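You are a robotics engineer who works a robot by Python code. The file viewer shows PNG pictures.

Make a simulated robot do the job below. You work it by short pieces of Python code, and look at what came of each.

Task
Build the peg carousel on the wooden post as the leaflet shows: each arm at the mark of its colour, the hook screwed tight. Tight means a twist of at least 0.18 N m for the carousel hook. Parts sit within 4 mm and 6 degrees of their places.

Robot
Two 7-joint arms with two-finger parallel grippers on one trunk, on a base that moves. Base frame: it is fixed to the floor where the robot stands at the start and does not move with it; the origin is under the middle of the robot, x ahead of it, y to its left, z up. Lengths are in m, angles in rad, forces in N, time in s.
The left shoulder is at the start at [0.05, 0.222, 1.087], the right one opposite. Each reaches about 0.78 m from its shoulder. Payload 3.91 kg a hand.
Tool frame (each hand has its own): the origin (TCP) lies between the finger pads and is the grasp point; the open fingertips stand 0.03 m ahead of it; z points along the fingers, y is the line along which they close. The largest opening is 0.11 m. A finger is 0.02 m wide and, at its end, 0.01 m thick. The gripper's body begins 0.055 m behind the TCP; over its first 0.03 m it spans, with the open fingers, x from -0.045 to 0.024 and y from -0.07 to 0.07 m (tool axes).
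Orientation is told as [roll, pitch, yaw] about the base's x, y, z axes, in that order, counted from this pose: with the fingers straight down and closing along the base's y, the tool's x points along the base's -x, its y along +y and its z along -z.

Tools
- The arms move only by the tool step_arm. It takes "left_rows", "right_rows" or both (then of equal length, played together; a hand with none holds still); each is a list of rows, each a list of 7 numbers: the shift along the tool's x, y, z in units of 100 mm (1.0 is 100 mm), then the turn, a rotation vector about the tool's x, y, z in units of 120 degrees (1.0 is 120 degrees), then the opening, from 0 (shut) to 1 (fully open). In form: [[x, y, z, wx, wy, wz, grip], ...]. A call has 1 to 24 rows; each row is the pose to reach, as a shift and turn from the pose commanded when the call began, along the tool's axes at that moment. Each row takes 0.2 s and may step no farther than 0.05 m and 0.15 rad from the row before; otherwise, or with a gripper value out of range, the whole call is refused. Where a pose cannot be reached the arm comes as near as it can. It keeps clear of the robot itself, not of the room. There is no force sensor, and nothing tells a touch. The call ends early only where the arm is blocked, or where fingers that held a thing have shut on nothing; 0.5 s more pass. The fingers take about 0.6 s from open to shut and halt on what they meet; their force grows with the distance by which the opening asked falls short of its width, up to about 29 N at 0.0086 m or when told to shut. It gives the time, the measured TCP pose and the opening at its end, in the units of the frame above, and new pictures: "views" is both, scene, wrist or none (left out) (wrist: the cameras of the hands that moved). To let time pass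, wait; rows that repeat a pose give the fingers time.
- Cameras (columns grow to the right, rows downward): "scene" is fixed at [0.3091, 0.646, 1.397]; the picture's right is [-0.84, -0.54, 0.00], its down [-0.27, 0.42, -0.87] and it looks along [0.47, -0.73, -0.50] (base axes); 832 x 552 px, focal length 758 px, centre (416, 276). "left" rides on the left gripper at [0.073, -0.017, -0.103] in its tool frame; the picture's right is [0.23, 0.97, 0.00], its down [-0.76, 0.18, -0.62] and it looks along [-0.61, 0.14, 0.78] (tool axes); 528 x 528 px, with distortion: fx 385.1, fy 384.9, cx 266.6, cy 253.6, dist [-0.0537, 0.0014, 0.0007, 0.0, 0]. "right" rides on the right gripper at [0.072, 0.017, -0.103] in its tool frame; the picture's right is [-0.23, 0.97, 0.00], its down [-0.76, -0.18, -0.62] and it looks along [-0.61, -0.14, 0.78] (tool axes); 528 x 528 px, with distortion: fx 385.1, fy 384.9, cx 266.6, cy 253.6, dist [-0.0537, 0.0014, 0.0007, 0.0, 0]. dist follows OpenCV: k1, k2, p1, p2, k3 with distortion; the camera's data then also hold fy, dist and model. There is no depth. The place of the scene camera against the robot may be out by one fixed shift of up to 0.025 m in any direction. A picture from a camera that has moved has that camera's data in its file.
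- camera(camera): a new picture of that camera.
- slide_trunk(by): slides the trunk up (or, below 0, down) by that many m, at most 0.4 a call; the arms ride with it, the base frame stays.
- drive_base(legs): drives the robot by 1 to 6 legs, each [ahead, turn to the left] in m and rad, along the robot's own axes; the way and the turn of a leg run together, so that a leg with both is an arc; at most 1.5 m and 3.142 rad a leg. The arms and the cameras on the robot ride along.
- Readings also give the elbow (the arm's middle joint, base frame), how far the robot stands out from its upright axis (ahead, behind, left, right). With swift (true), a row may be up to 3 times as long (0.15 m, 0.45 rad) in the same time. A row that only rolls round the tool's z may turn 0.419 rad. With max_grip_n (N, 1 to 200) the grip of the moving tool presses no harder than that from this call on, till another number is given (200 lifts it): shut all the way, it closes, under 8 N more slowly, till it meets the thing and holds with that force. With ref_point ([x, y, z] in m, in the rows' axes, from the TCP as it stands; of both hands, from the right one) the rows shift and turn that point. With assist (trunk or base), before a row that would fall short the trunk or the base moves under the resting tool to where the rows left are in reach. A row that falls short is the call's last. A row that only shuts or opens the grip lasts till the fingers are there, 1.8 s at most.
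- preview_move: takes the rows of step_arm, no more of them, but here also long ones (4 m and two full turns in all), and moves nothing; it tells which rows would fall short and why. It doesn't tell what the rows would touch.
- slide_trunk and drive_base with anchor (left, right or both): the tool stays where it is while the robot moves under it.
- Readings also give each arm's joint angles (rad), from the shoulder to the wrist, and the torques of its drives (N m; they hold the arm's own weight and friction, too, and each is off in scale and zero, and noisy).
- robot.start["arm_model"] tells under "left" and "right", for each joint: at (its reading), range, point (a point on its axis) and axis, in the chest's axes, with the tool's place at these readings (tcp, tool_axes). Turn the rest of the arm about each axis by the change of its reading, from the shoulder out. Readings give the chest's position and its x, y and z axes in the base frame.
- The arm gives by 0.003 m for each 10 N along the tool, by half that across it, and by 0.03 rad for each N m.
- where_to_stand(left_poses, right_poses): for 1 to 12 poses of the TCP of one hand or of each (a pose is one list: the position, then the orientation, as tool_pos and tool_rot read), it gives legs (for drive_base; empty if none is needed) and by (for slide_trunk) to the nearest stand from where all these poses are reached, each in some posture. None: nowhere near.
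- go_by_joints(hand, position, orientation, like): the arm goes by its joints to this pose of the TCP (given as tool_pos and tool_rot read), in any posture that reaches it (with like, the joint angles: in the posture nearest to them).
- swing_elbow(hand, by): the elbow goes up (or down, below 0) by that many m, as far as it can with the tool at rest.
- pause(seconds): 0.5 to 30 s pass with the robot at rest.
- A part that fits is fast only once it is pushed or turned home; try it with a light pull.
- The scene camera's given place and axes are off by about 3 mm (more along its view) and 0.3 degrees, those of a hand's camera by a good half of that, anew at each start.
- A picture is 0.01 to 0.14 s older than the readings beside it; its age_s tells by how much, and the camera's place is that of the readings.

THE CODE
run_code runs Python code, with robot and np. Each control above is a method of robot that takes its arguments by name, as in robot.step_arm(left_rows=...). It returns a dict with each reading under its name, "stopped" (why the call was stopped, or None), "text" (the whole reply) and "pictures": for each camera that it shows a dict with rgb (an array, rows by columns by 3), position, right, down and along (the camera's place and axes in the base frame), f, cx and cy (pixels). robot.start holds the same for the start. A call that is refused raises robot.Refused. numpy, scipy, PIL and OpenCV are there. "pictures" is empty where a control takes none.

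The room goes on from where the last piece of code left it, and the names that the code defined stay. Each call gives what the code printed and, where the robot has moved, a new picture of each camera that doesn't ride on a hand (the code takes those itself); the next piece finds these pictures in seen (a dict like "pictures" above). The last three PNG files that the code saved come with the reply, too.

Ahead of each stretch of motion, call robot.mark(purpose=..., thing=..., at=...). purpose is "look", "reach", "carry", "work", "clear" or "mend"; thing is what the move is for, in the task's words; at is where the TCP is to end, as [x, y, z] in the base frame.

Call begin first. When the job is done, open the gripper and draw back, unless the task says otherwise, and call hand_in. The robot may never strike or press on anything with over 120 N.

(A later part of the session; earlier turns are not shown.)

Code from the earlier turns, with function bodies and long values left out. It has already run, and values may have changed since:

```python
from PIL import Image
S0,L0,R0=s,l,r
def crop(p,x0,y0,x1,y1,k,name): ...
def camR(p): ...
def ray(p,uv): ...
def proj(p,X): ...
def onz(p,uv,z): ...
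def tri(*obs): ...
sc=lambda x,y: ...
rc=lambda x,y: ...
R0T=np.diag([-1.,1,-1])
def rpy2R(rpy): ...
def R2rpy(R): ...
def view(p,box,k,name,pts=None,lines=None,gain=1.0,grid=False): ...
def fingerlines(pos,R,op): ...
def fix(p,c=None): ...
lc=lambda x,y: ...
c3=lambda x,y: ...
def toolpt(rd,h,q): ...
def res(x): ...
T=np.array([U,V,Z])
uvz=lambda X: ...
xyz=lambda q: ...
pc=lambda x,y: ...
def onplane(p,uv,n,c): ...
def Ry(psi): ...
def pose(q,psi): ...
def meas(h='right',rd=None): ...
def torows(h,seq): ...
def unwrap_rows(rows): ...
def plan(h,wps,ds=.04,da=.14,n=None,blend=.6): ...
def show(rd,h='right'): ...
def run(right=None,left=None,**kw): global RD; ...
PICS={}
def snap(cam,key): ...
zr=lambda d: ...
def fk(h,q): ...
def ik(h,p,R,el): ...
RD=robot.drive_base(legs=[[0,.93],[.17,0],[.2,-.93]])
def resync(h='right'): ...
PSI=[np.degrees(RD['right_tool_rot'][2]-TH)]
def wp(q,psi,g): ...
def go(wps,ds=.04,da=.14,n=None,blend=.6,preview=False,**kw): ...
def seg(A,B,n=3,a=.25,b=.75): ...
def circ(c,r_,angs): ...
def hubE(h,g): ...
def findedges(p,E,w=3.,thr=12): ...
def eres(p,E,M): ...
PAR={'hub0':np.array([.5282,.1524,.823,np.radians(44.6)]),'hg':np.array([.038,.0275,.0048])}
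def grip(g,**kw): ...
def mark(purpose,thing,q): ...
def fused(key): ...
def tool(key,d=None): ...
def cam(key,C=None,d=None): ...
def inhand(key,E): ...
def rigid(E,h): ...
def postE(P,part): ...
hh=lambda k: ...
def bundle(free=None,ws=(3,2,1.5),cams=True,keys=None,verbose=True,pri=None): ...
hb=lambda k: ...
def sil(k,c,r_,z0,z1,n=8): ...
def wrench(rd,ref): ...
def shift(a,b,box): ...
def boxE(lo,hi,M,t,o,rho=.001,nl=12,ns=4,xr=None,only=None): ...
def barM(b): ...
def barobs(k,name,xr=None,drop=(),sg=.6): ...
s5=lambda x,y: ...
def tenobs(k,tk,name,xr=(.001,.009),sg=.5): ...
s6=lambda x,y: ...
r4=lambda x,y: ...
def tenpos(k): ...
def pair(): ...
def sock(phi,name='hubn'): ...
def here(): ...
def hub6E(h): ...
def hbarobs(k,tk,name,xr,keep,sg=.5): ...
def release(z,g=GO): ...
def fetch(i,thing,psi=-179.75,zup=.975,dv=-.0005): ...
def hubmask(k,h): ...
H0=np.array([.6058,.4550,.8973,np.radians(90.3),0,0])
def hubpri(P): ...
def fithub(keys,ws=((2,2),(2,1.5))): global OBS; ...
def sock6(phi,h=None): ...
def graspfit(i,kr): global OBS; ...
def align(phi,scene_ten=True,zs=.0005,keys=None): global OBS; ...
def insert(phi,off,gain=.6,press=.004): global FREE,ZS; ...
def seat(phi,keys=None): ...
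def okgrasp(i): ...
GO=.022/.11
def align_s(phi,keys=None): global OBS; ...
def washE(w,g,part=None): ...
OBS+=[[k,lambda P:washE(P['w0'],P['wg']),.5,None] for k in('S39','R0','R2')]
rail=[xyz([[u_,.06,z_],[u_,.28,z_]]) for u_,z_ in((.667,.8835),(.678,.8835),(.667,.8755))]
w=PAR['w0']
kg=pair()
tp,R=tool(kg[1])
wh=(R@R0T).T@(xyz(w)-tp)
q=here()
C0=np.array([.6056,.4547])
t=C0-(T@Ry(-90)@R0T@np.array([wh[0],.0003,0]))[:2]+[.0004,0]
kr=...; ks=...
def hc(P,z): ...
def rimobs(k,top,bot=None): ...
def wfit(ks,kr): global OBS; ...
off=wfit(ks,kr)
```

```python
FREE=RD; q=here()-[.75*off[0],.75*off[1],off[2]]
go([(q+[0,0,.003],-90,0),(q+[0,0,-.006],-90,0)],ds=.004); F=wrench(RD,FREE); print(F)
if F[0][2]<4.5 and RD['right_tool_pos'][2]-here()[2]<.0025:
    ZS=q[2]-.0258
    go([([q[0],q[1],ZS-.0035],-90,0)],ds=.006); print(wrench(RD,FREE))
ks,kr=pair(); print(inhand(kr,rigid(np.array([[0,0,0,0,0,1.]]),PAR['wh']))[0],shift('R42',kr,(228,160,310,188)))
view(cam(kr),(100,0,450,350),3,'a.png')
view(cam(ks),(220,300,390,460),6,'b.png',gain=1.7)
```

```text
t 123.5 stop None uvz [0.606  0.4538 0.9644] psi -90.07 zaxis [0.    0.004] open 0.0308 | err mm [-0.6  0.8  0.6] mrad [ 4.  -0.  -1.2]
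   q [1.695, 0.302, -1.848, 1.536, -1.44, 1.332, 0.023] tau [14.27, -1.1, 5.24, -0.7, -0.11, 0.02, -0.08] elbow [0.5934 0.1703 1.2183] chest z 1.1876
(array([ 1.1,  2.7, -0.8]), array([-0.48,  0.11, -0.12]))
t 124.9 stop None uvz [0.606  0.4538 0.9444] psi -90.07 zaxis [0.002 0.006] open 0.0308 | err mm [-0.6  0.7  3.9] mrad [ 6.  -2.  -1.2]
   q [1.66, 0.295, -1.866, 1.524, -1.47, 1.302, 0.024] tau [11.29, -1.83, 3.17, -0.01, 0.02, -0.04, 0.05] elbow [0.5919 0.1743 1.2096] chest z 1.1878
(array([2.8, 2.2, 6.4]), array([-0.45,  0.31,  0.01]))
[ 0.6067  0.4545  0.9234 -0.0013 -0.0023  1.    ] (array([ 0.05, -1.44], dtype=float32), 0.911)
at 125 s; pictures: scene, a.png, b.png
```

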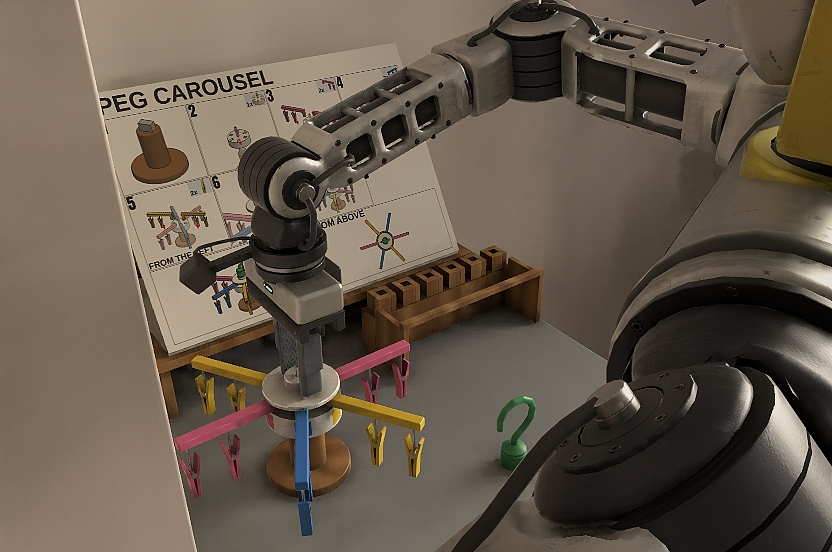

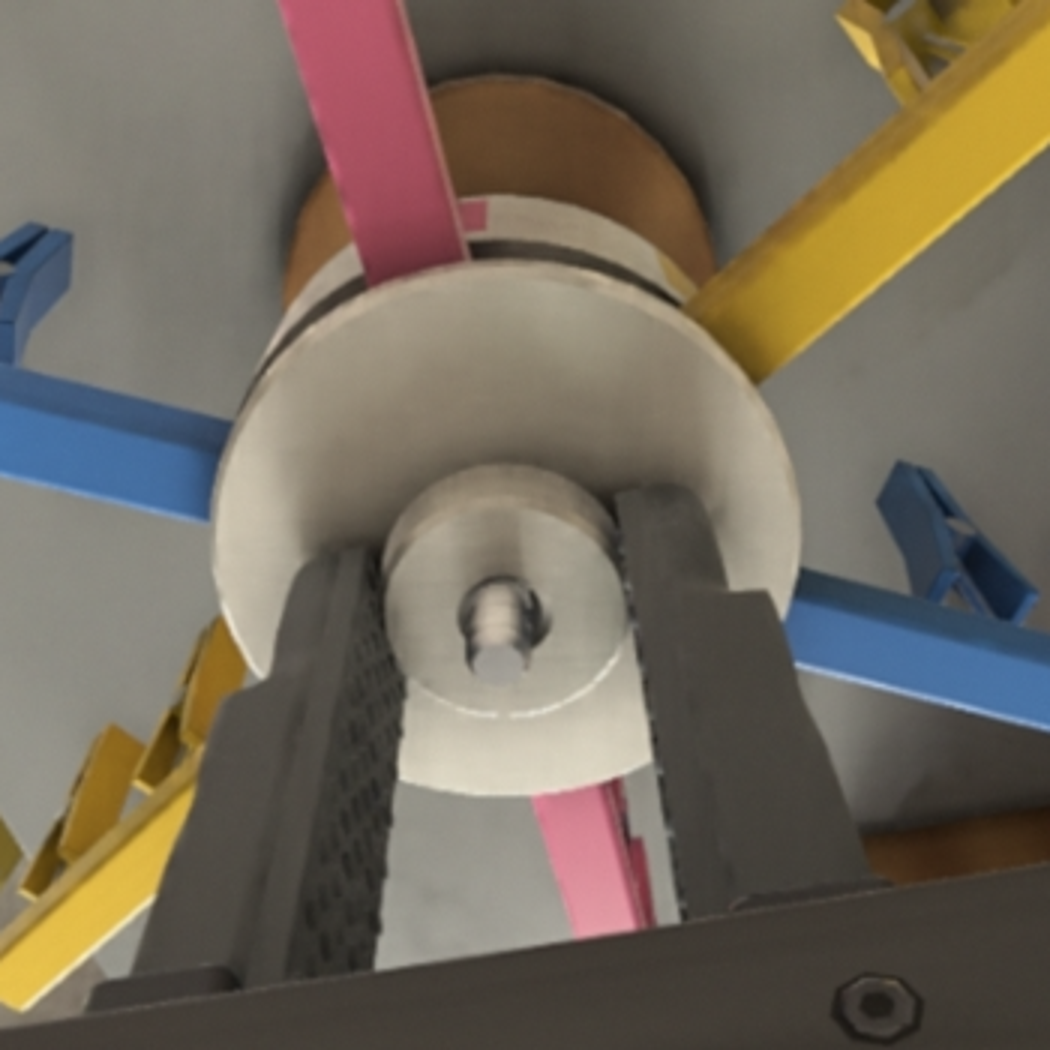

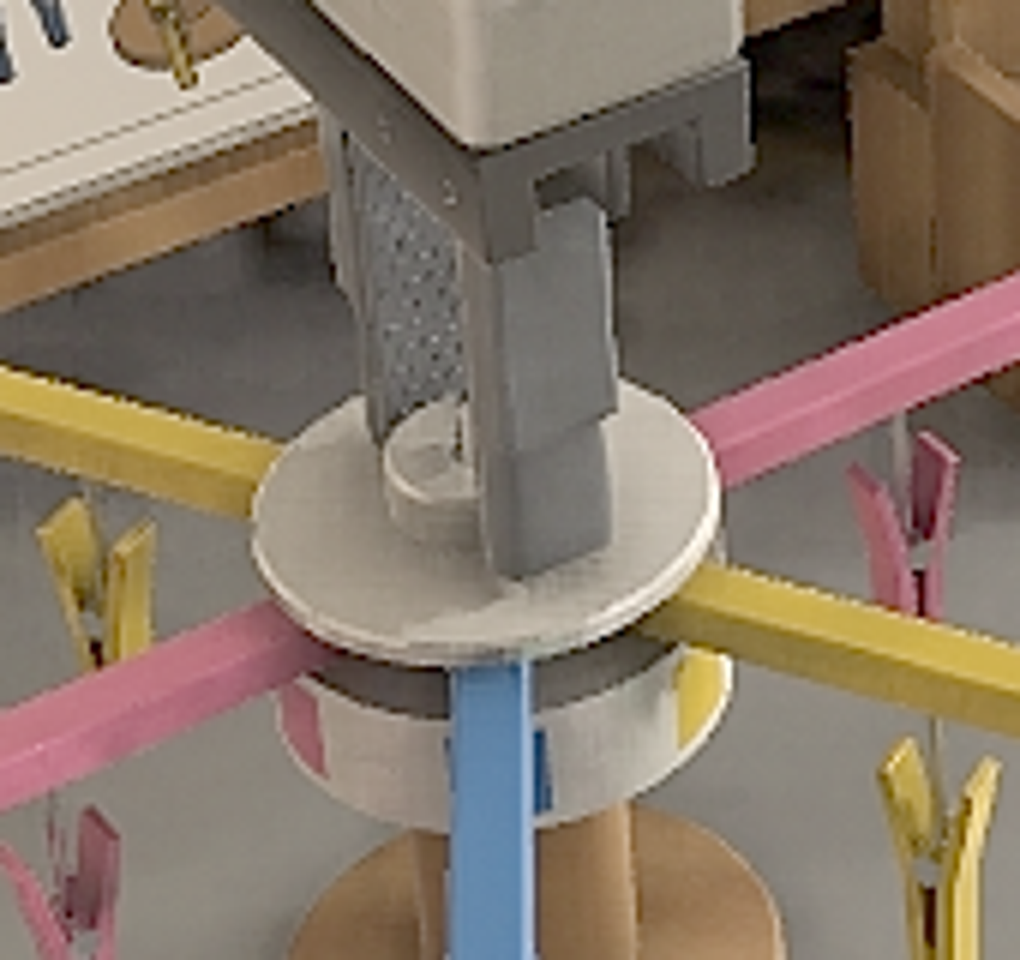

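```python
cs=cam('S0'); cl=fix(L0); c3_=cam('R3')
hs=lambda x,y:(485+x/10-.5,390+y/10-.5); hl=lambda x,y:(180+(x-1200)/10-.5,150+y/10-.5); hr=lambda x,y:((x-600)/6.66-.5,40+y/6.66-.5)
PAR['nut']=np.array([.4795,.2735,.0128])
new=[['S0',lambda P:np.vstack([circ([*P['nut'][:2],.7988],P['nut'][2],np.r_[75:200:8]),sil('S0',P['nut'],P['nut'][2],.802,.816,5)]),.5,None],
['R3',lambda P:np.vstack([circ([*P['nut'][:2],.7988],P['nut'][2],np.r_[-110:40:8]),sil('R3',P['nut'],P['nut'][2],.802,.816,5)]),.5,None],
['R11',lambda P:np.vstack([circ([*P['nut'][:2],.7988],P['nut'][2],np.r_[0:120:8]),sil('R11',P['nut'],P['nut'][2],.802,.816,5)]),.5,None]]
OBS+=new; bundle(free=['nut'],cams=False,keys=['S0','R3','R11'],ws=(4,2,1.5),verbose=False); print(PAR['nut'])
nu=PAR['nut']
tip=uvz(tri((cs,hs(150,400)),(cl,hl(1666,578)))[0]); print('tip',tip,np.degrees(np.arctan2(*(tip[:2]-nu[:2])[::-1])))
bend=tri((cs,hs(460,262)),(cl,hl(1350,378)),(c3_,hr(742,690))); print('bend',uvz(bend[0]),bend[1],np.degrees(np.arctan2(*(nu[:2]-uvz(bend[0])[:2])[::-1])))
ang=np.arctan2(*(tip[:2]-uvz(bend[0])[:2])[::-1]); print(np.degrees(ang))
e=np.array([np.cos(ang),np.sin(ang),0]); n_=xyz([-e[1],e[0],0]); c_=xyz([*nu[:2],0])@n_
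for nm,q_ in dict(neck=(288,550),kink=(292,478),bend=(460,262),b2=(475,170),b3=(445,108),top=(380,92),t2=(295,125),t3=(205,200),t4=(150,305),tip=(150,400)).items():
    x=uvz(onplane(cs,hs(*q_),n_,c_)); print(nm,round((x[:2]-nu[:2])@e[:2],4),round(x[2],4))
view(cam('R3'),(0,40,90,175),8,'a.png',pts=xyz(np.vstack([new[1][1](PAR),circ([*nu[:2],.8185],nu[2],np.r_[0:360:15])])[:,:3]))
```

```text
[0.4809 0.2723 0.0133]
tip [0.482  0.2927 0.8544] 86.89645395212496
bend [0.4795 0.2515 0.8544] [0.1, 0.7, 0.7] 86.36429168000792
86.62709386017374
neck 0.0 0.824
kink 0.0003 0.8343
bend -0.0211 0.8543
b2 -0.022 0.8664
b3 -0.017 0.877
top -0.0077 0.8832
t2 0.0036 0.8838
t3 0.0151 0.879
t4 0.0215 0.868
tip 0.0207 0.8548
at 125 s; pictures: a.png
```

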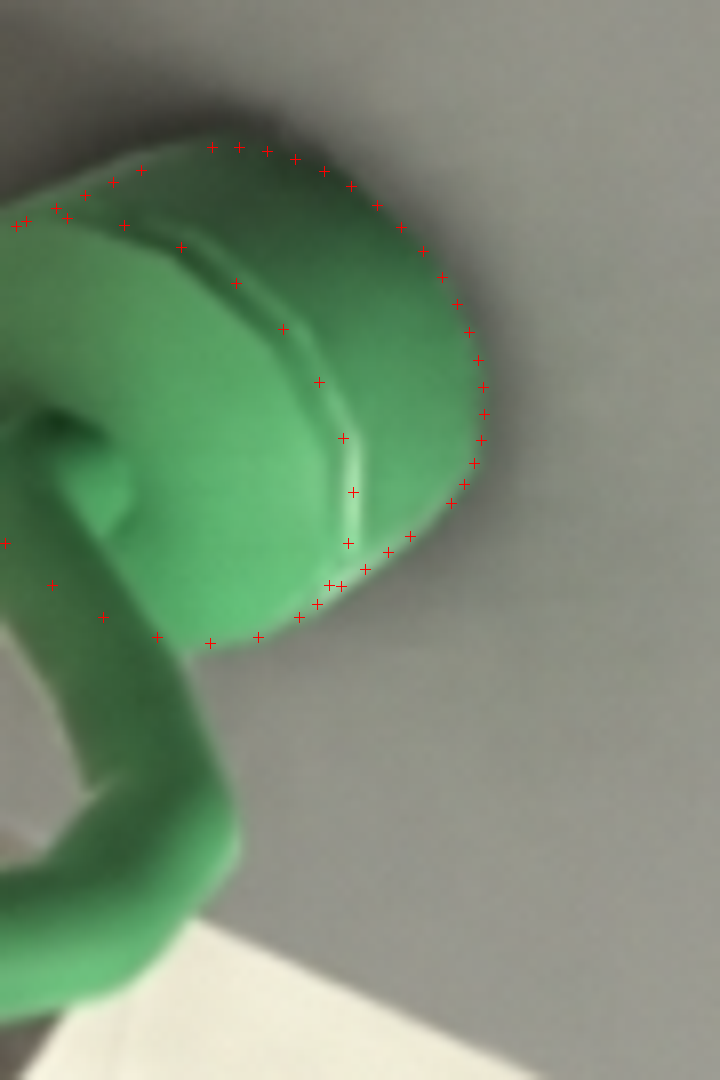

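```python
for q_ in[(360,432),(303,322),(205,235)]:
    x=uvz(onz(cam('R3'),(q_[0]/8-.5,40+q_[1]/8-.5),.8185))[:2]-[.4809,.2728]; print(np.degrees(np.arctan2(x[1],x[0])),np.linalg.norm(x))
G2=.046/.11
mark('clear','washer',here()+[0,0,.04])
release(ZS-.0003,G2); q=here()
W=[([q[0],q[1],.985],-90,G2),([.495,.29,.965],-66,G2),([.481,.2725,.925],-63.4,G2),([.481,.2725,.855],-63.4,G2)]
go(W,ds=.03,preview=True)
mark('reach','carousel hook',[.481,.2725,.838])
go(W,ds=.03)
ks,kr=pair()
view(cam(kr),(130,60,430,360),4,'a.png',pts=xyz(np.vstack([circ([*nu[:2],z_],nu[2],np.r_[0:360:30]+86.6) for z_ in(.7988,.8185)])[:,:3]))
view(cam(ks),(160,250,600,550),3.5,'b.png',gain=1.7)
```

```text
-59.56470253591797 0.014959976835248785
-32.9152291397874 0.01503519879877832
-6.224035108801805 0.014912677980885893
t 125.8 stop None uvz [0.6052 0.4526 0.9435] psi -90.07 zaxis [0.002 0.006] open 0.0459 | err mm [-1.4 -0.4 -0.2] mrad [ 6.  -2.  -1.2]
   q [1.66, 0.295, -1.868, 1.524, -1.47, 1.3, 0.026] tau [12.96, -1.86, 4.47, -0.35, -0.14, 0.02, -0.01] elbow [0.5926 0.1755 1.2074] chest z 1.1876
14 every row is in reach
t 129.1 stop None uvz [0.4797 0.2727 0.8535] psi -63.31 zaxis [-0.0013  0.0004] open 0.0457 | err mm [-1.3  0.2 -1.5] mrad [0.4 1.3 1.5]
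   q [1.545, 0.764, -2.159, 2.311, -2.019, 1.148, 0.003] tau [10.39, -1.39, 3.98, 2.26, 0.08, 0.18, -0.07] elbow [0.5823 0.0339 1.1713] chest z 1.1862
at 129 s; pictures: scene, a.png, b.png
```

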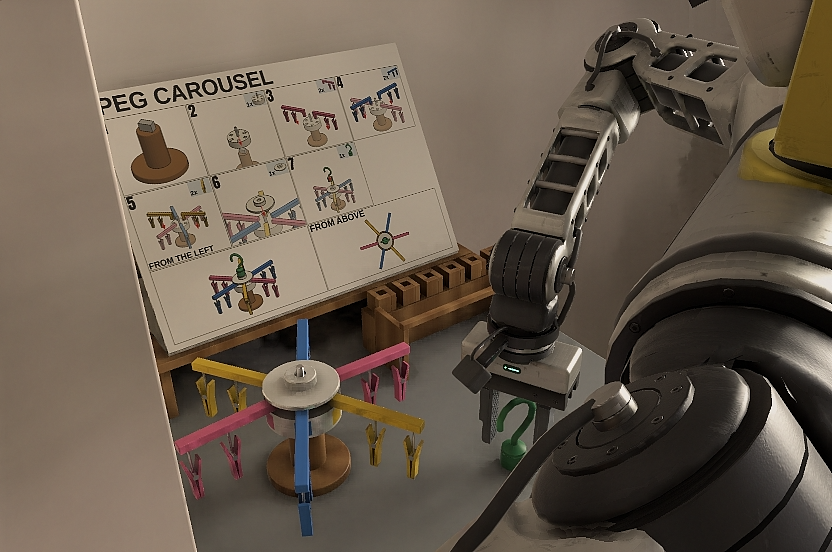

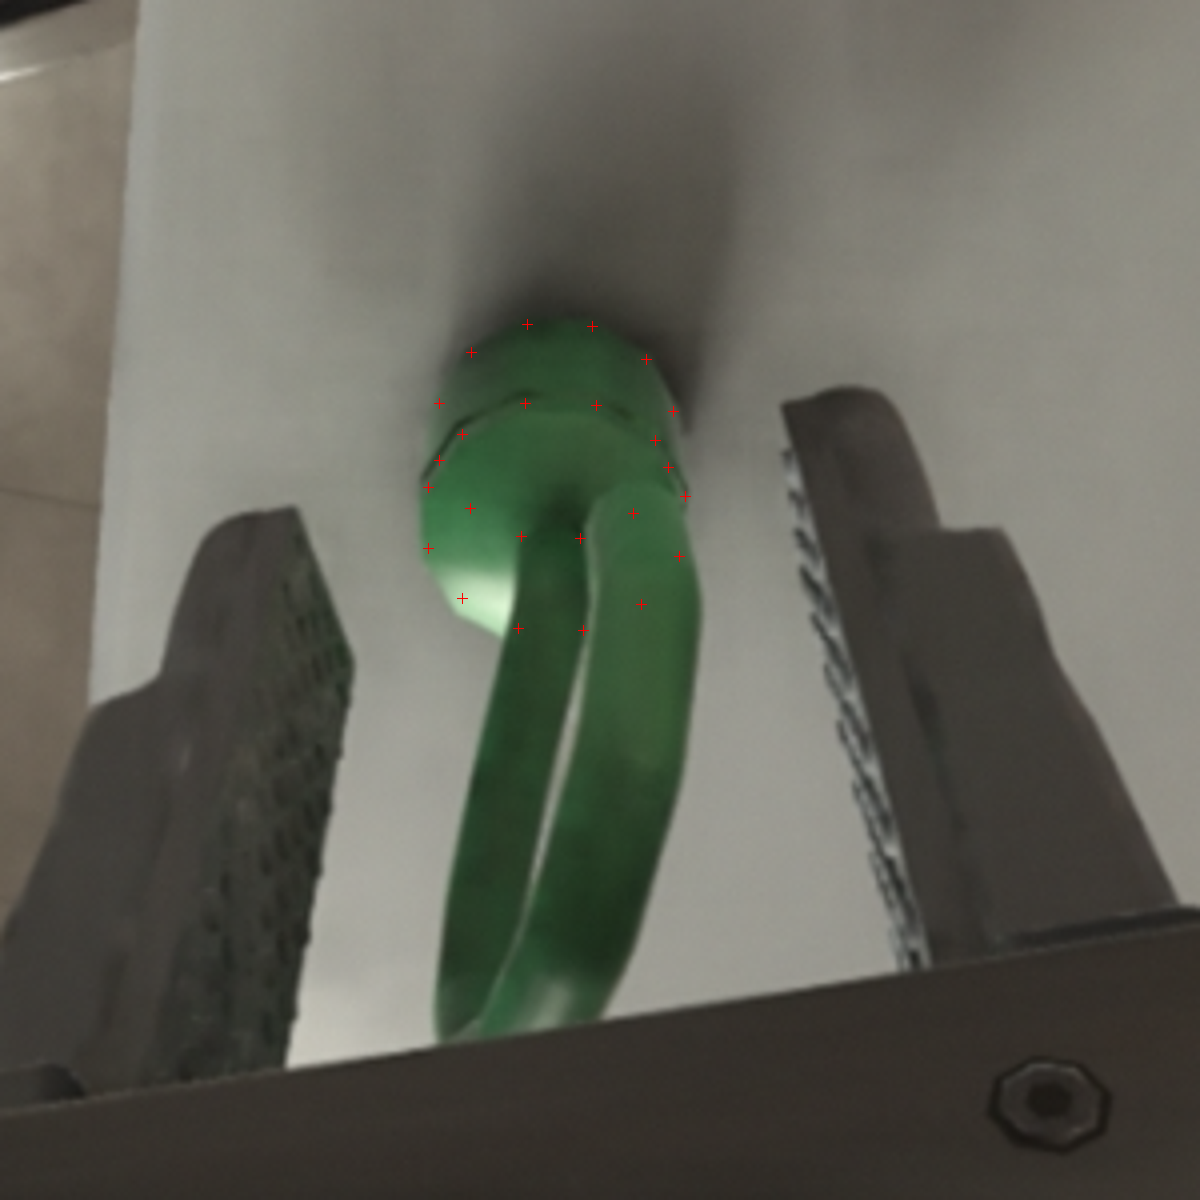

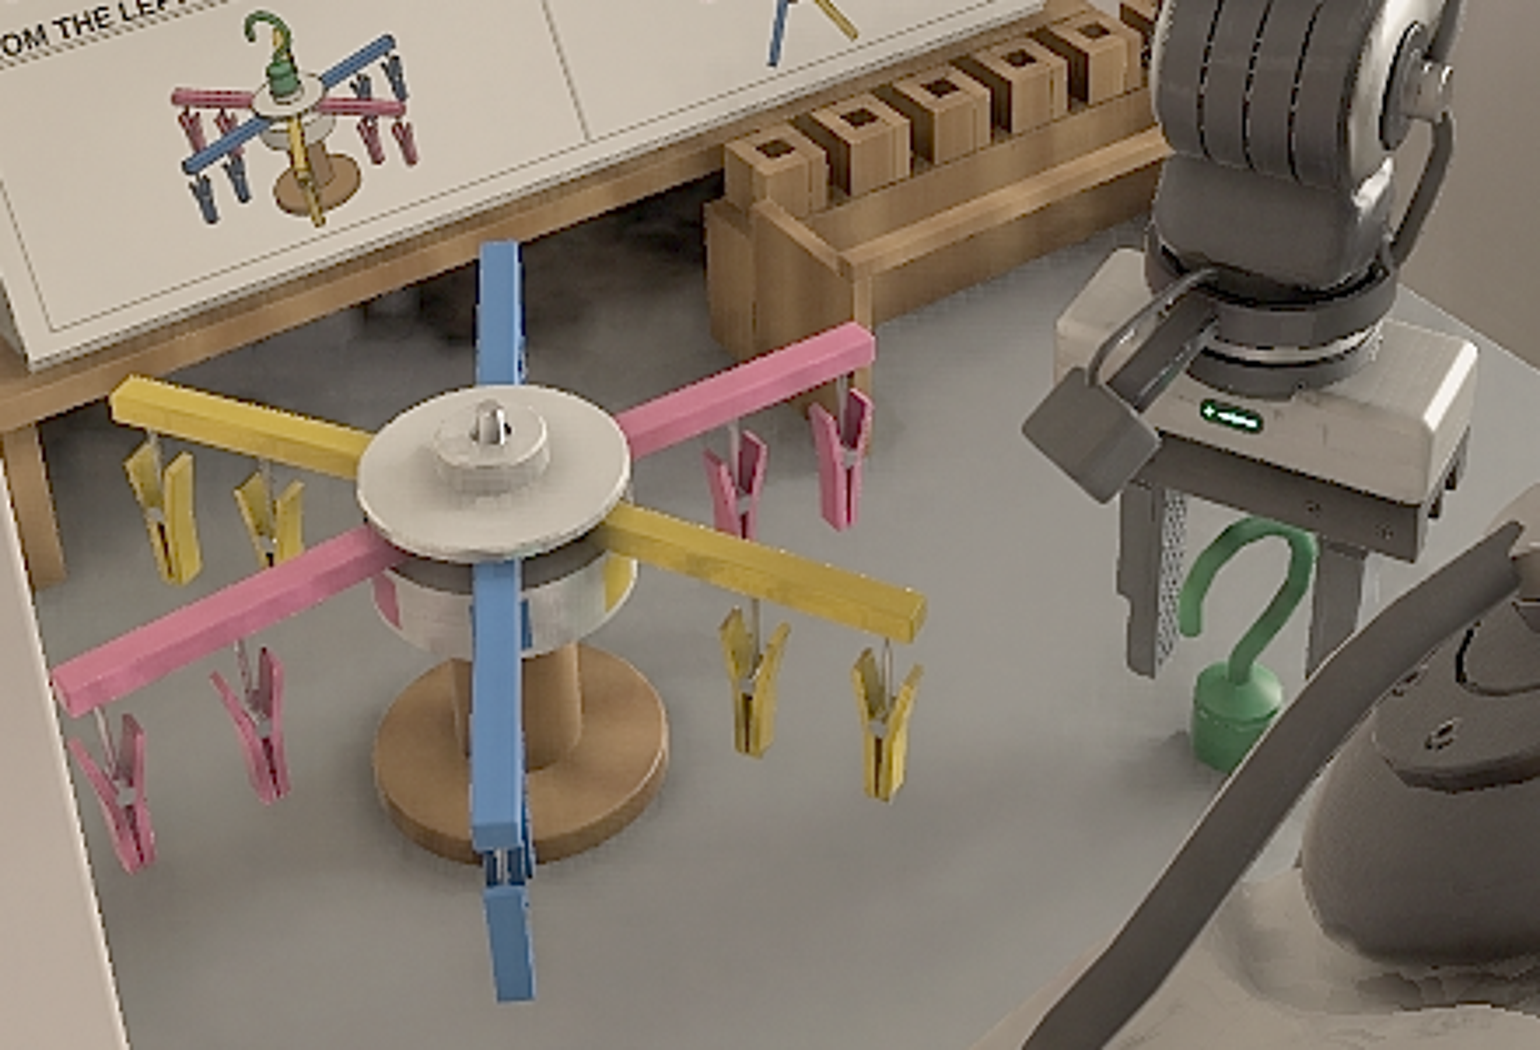

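```python
PAR['nh']=np.array([0,0,.7988-uvz(tool(kr)[0])[2],.0139])
def nutobs(k,tk,name,zr=(.003,.016),ar=np.r_[110:230:8],sides=True):
    def g(P):
        n=P[name]; c=inhand(tk,np.r_[n[:3],0,0,1][None])[0]
        E=[inhand(tk,circ(n[:3],n[3]-.0002,ar))]
        if sides: E.append(sil(k,c,n[3],c[2]+zr[0],c[2]+zr[1],6) if PICS[k]['name']=='scene' else inhand(tk,silh(n,zr)))
        return np.vstack(E)
    return [k,g,.5,None]
def silh(n,zr):
    o=np.array([-.0725,.017])-n[:2]; a=np.arctan2(o[1],o[0]); b=np.arccos(n[3]/np.linalg.norm(o))
    return np.vstack([seg([n[0]+n[3]*np.cos(a+s_*b),n[1]+n[3]*np.sin(a+s_*b),n[2]+zr[0]],[n[0]+n[3]*np.cos(a+s_*b),n[1]+n[3]*np.sin(a+s_*b),n[2]+zr[1]],6,0,1) for s_ in(-1,1)])
tp,R=tool(kr); PAR['nh'][:3]=(R@R0T).T@(xyz([.4809,.2726,.7988])-tp); z0=PAR['nh'][2]; print(PAR['nh'])
o=nutobs(kr,kr,'nh'); OBS.append(o); bundle(free=['nh'],cams=False,keys=[kr],ws=(2.5,1.5),verbose=False,pri=[lambda P:np.array([(P['nh'][2]-z0)/.0001])]); print(PAR['nh'])
dn=T@R@R0T@np.r_[PAR['nh'][0],PAR['nh'][1]-.0003,0]; print(dn)
view(cam(kr),(210,110,330,240),8,'a.png',pts=xyz(o[1](PAR)[:,:3]),gain=1.5)
assert np.linalg.norm(dn)<.003
q=here()+.75*dn
go([([q[0],q[1],.8385],-78.4,.04/.11)],ds=.008)
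assert abs(RD['right_tool_pos'][2]-.838)<.002
grip(0); ks,kr=pair(); ZG=uvz(tool(kr)[0])[2]; print(uvz(tool(kr)[0]))
view(cam(kr),(170,100,380,330),5,'b.png',gain=1.5)
```

```text
[ 0.0005  0.0003 -0.0552  0.0139]
[ 0.0003  0.0001 -0.0552  0.0136]
[-0.     -0.0003 -0.    ]
t 130.2 stop None uvz [0.4811 0.2725 0.8387] psi -78.32 zaxis [-0.002  -0.0004] open 0.0397 | err mm [0.1 0.3 0.2] mrad [-0.4  2.   1.3]
   q [1.463, 0.775, -2.129, 2.278, -2.072, 1.157, 0.253] tau [9.47, -2.28, 4.04, 2.43, -0.19, 0.14, 0.05] elbow [0.5788 0.0277 1.1545] chest z 1.1863
t 131.2 stop None uvz [0.4809 0.2728 0.8387] psi -78.32 zaxis [-0.002  -0.0004] open 0.0262 | err mm [-0.   0.6  0.2] mrad [-0.4  2.   1.3]
   q [1.463, 0.775, -2.129, 2.278, -2.073, 1.157, 0.253] tau [9.87, -1.22, 3.67, 2.19, -0.05, 0.14, -0.02] elbow [0.5788 0.0277 1.1545] chest z 1.1863
[0.4811 0.2726 0.8388]
at 131 s; pictures: scene, a.png, b.png
```

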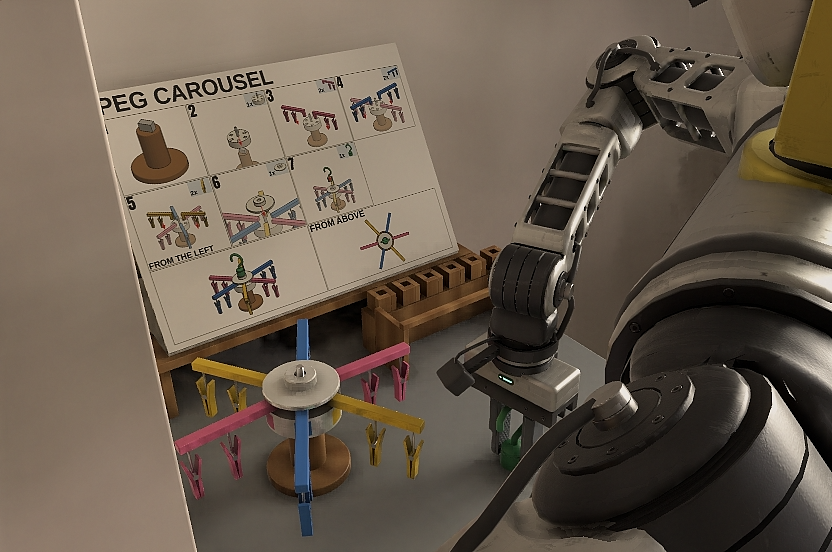

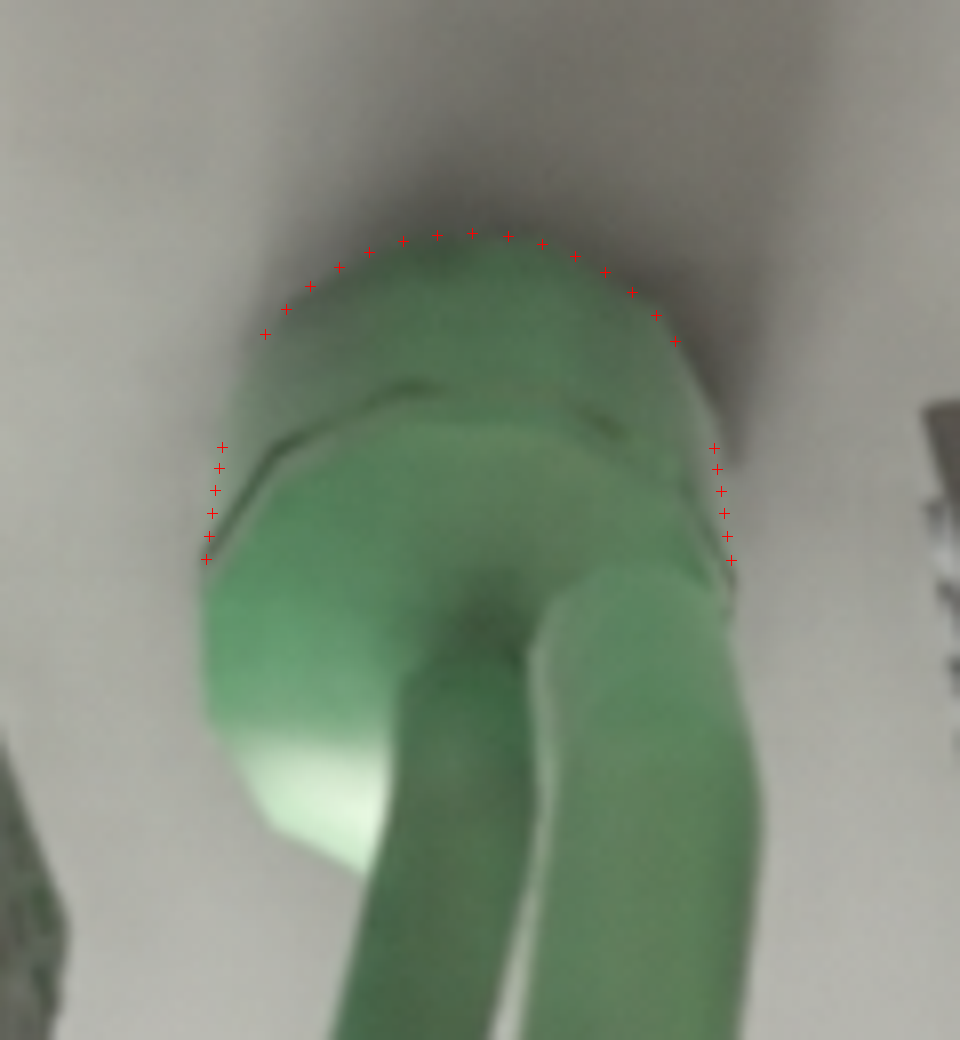

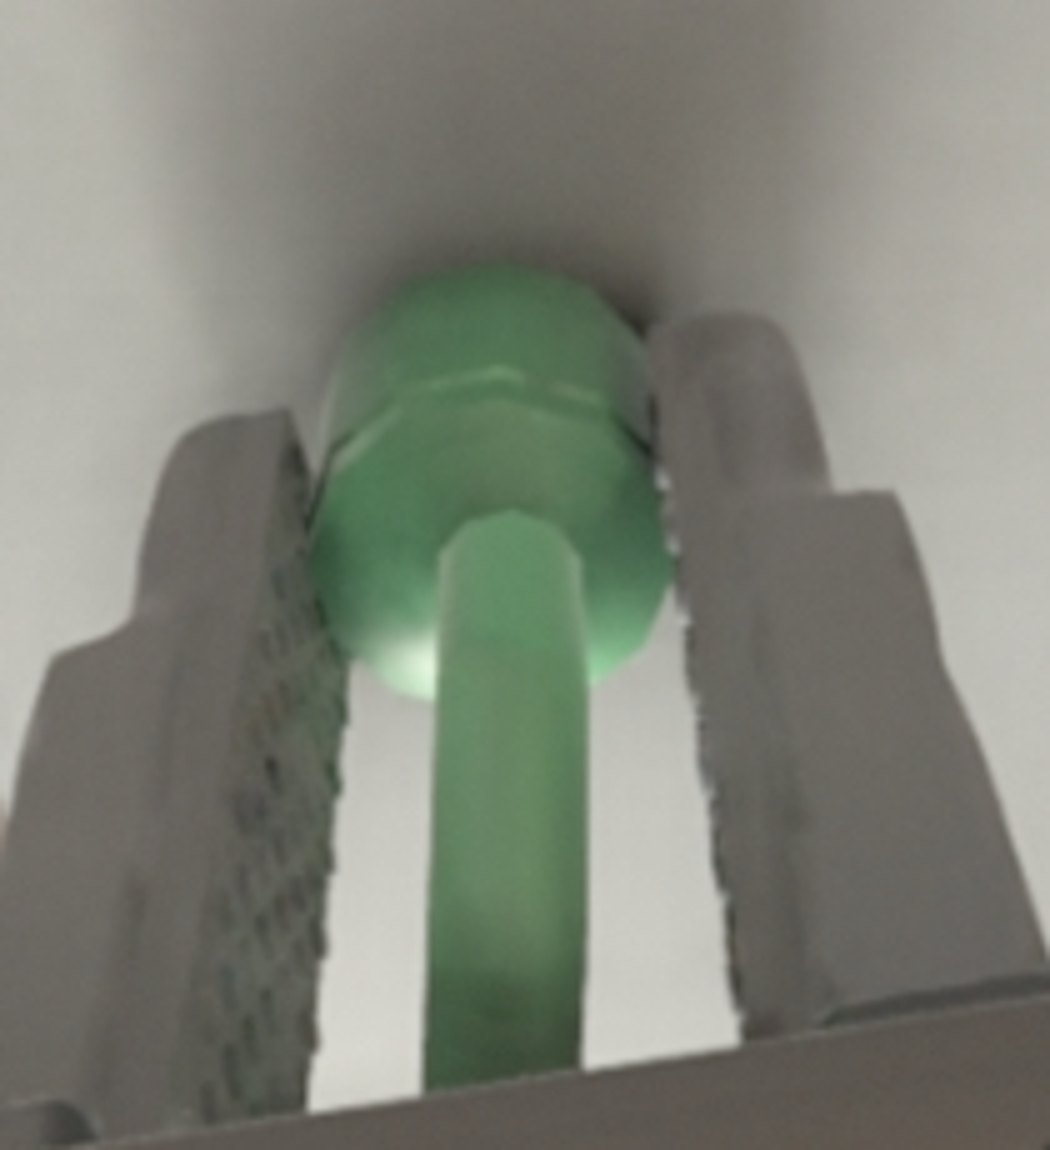

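```python
q=here(); C0=np.array([.6056,.4545]); mark('carry','carousel hook',[*C0,.971])
W=[([q[0],q[1],.87],-78.4,0),([.495,.295,.975],-25,0),([C0[0]+.001,C0[1],1.0],68,0),([C0[0]+.001,C0[1],.979],74,0)]
go(W,ds=.03,da=.147,preview=True)
go(W,ds=.03,da=.147)
ks,kr=pair()
PAR['nh']=np.array([0,.0003,.7988-ZG,.0136]); PAR['w1']=np.array([.6056,.4545,.9230])
def w1E(P,a1,a2): return np.vstack([circ(P['w1'],P['wg2'][0],a1),circ(P['w1']-[0,0,P['wg2'][2]],P['wg2'][1],a2)])
AA=np.r_[0:360:8]
view(cam(kr),(140,40,400,300),5,'a.png',pts=xyz(np.vstack([nutobs(kr,kr,'nh')[1](PAR),w1E(PAR,AA,AA)])[:,:3]))
view(cam(ks),(240,300,370,430),9,'b.png',pts=xyz(np.vstack([nutobs(ks,kr,'nh',ar=np.r_[10:150:12])[1](PAR),w1E(PAR,AA[::2],AA)])[:,:3]),gain=1.7)
```

```text
21 every row is in reach
t 135.8 stop None uvz [0.6069 0.4544 0.9765] psi 74.08 zaxis [-0.0051  0.0004] open 0.0262 | err mm [ 0.3 -0.1 -2.5] mrad [0.4 5.1 1.4]
   q [1.686, 0.307, -1.794, 1.529, -1.447, 1.388, -2.843] tau [14.61, -1.81, 5.22, -0.21, -0.14, 0.03, 0.04] elbow [0.5938 0.1706 1.2186] chest z 1.1896
at 136 s; pictures: scene, a.png, b.png
```

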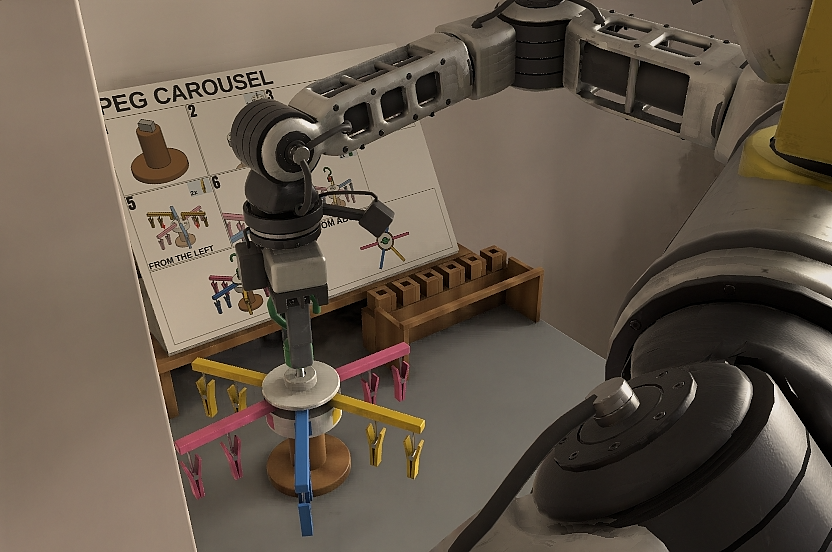

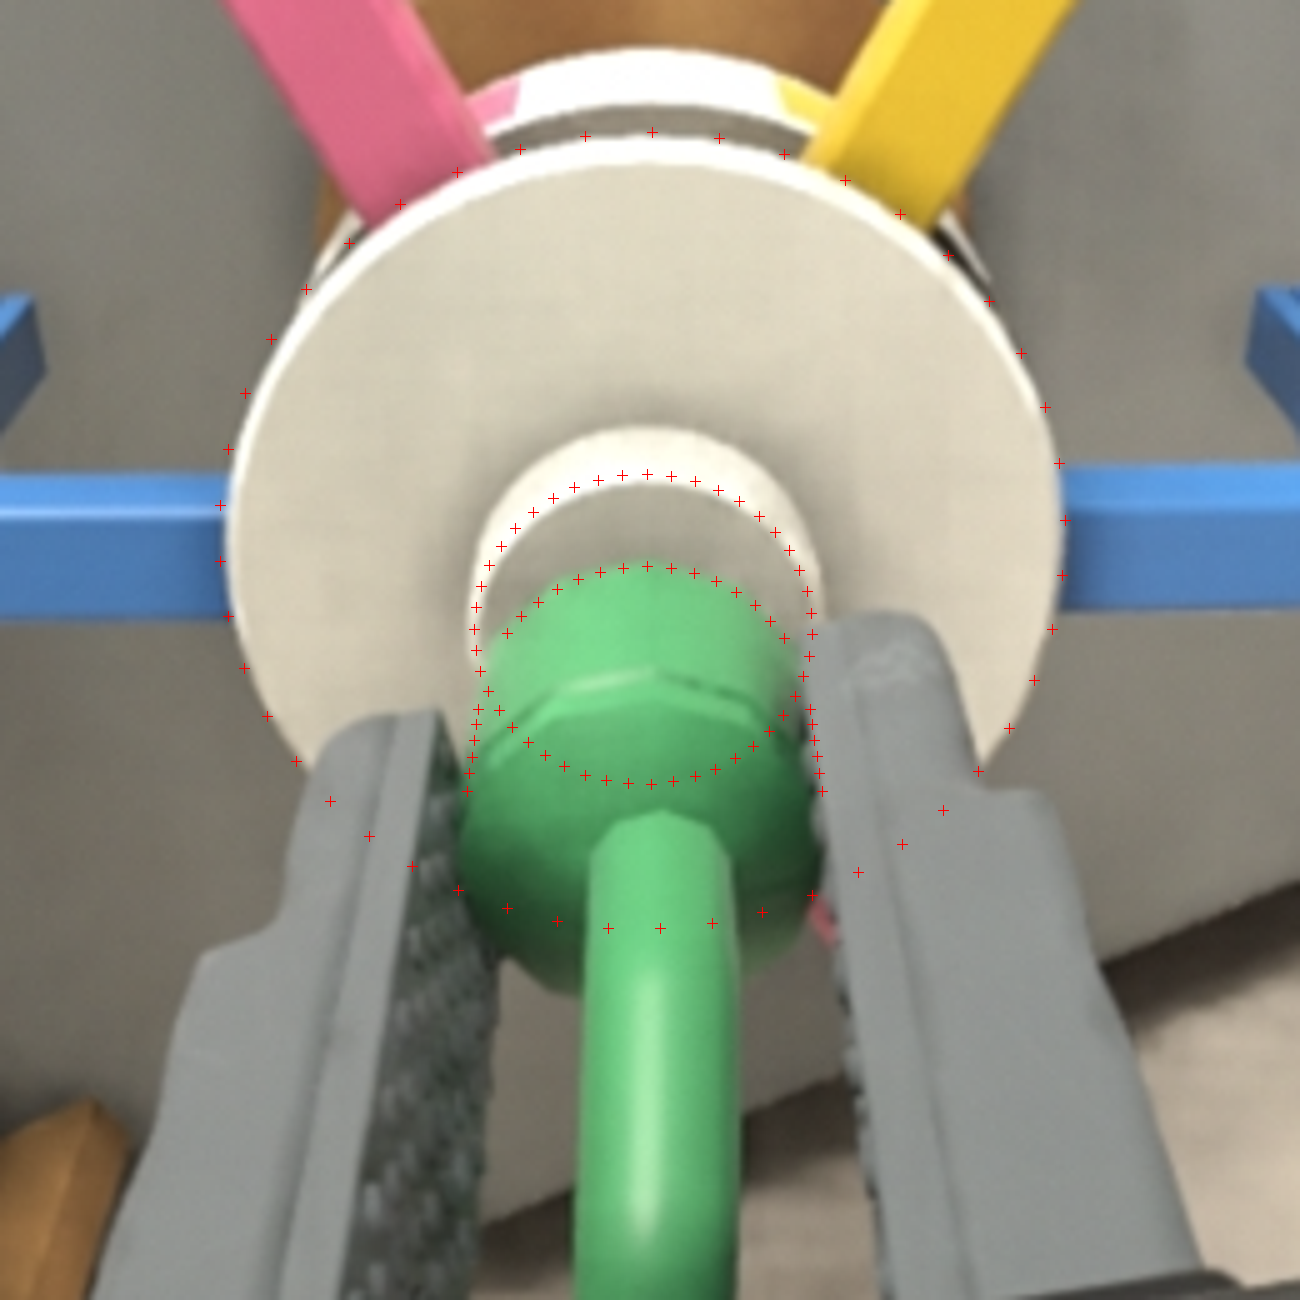

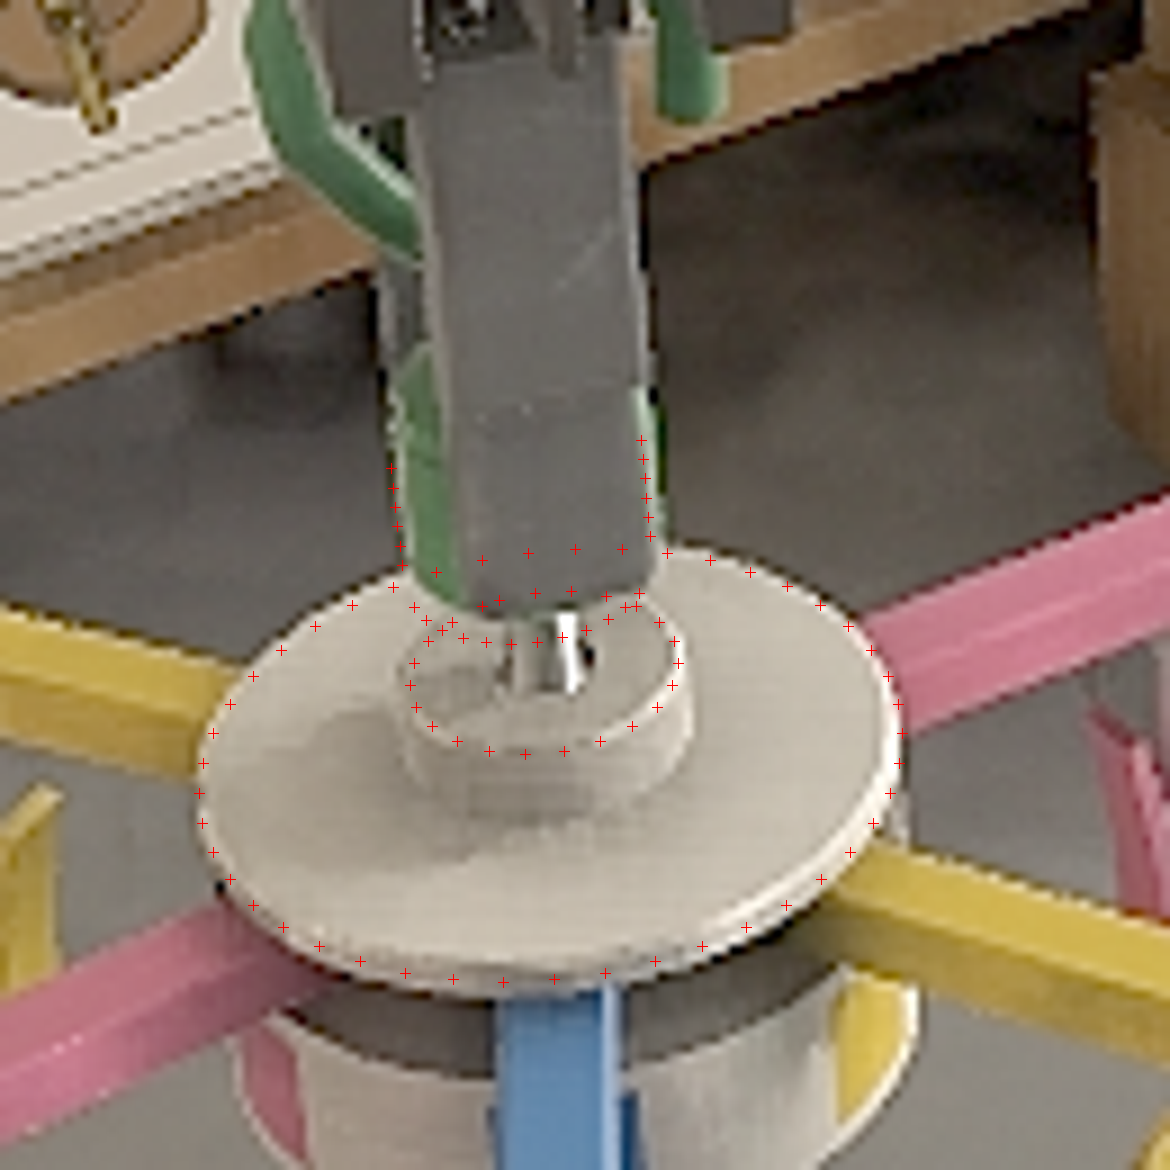

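```python
def nfit(ks,kr,psi,free=('nh',),scene=True,verbose=True):
    global OBS
    OBS=[o for o in OBS if o[0] not in(ks,kr,'S44')]
    ca=psi+180-13
    new=[[kr,lambda P:w1E(P,ca+np.r_[-60:61:10],ca+np.r_[-78:-48:5,50:78:5,100:116:4,-116:-100:4]),.5,None],
     ['S44',lambda P:w1E(P,np.r_[0:360:20],np.r_[-120:60:8]),.5,None],nutobs(kr,kr,'nh',ar=np.r_[110:226:6],sides=False)]
    if scene: new.append(nutobs(ks,kr,'nh',ar=np.r_[5:45:8]))
    OBS+=new; n0=PAR['nh'].copy()
    bundle(free=list(free)+['w1'],cams='pose',keys=[ks,kr,'S44'],ws=(3,2,2,1.5),verbose=verbose,pri=[lambda P:np.r_[(P['w1'][2]-.9230)/.0003,(P['nh'][1]-.0003)/.0002,(P['nh'][3]-.0137)/.0002]])
    b=inhand(kr,np.r_[PAR['nh'][:3],0,0,1][None])[0]; print('nut - washer top mm',((b[:3]-PAR['w1'])*1e3).round(2),'nut',b[:3])
    view(cam(kr),(140,40,400,300),4,'a.png',pts=xyz(np.vstack([o[1](PAR) for o in new if o[0]==kr])[:,:3]))
    return b[:3],new
PAR['nh']=np.array([-.0008,.0003,-.0382,.0137])
b,new=nfit(ks,kr,74)
A=view(cam(ks),(265,330,335,400),12,'b.png',pts=xyz(new[-1][1](PAR)[:,:3]),gain=1.7)
B=view(cam('S44'),(265,345,335,415),12,'b.png',pts=xyz(np.vstack([new[1][1](PAR),sil('S44',C0,.004,.923,.931,4),circ([*C0,.9331],.003,np.r_[0:360:45])])[:,:3]),gain=1.4)
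C_=Image.new('RGB',(1680,840));C_.paste(A,(0,0));C_.paste(B,(840,0));C_.save('b.png')
```

```text
nh [-0.0004  0.0002 -0.0386  0.014 ] +- [0.0002 0.0001 0.0004 0.0001]
w1 [0.6069 0.4545 0.9233] +- [0.0003 0.0002 0.0002]
{'R46': [0.5, -1.3, 1.2, -0.2, -0.2, -0.0]}
[('R46', 33, 0.21), ('S44', 36, 0.3), ('R46', 20, 0.21), ('S46', 17, 0.1)]
nut - washer top mm [-0.02 -0.89 16.29] nut [0.6069 0.4536 0.9396]
at 136 s; pictures: a.png, b.png
```

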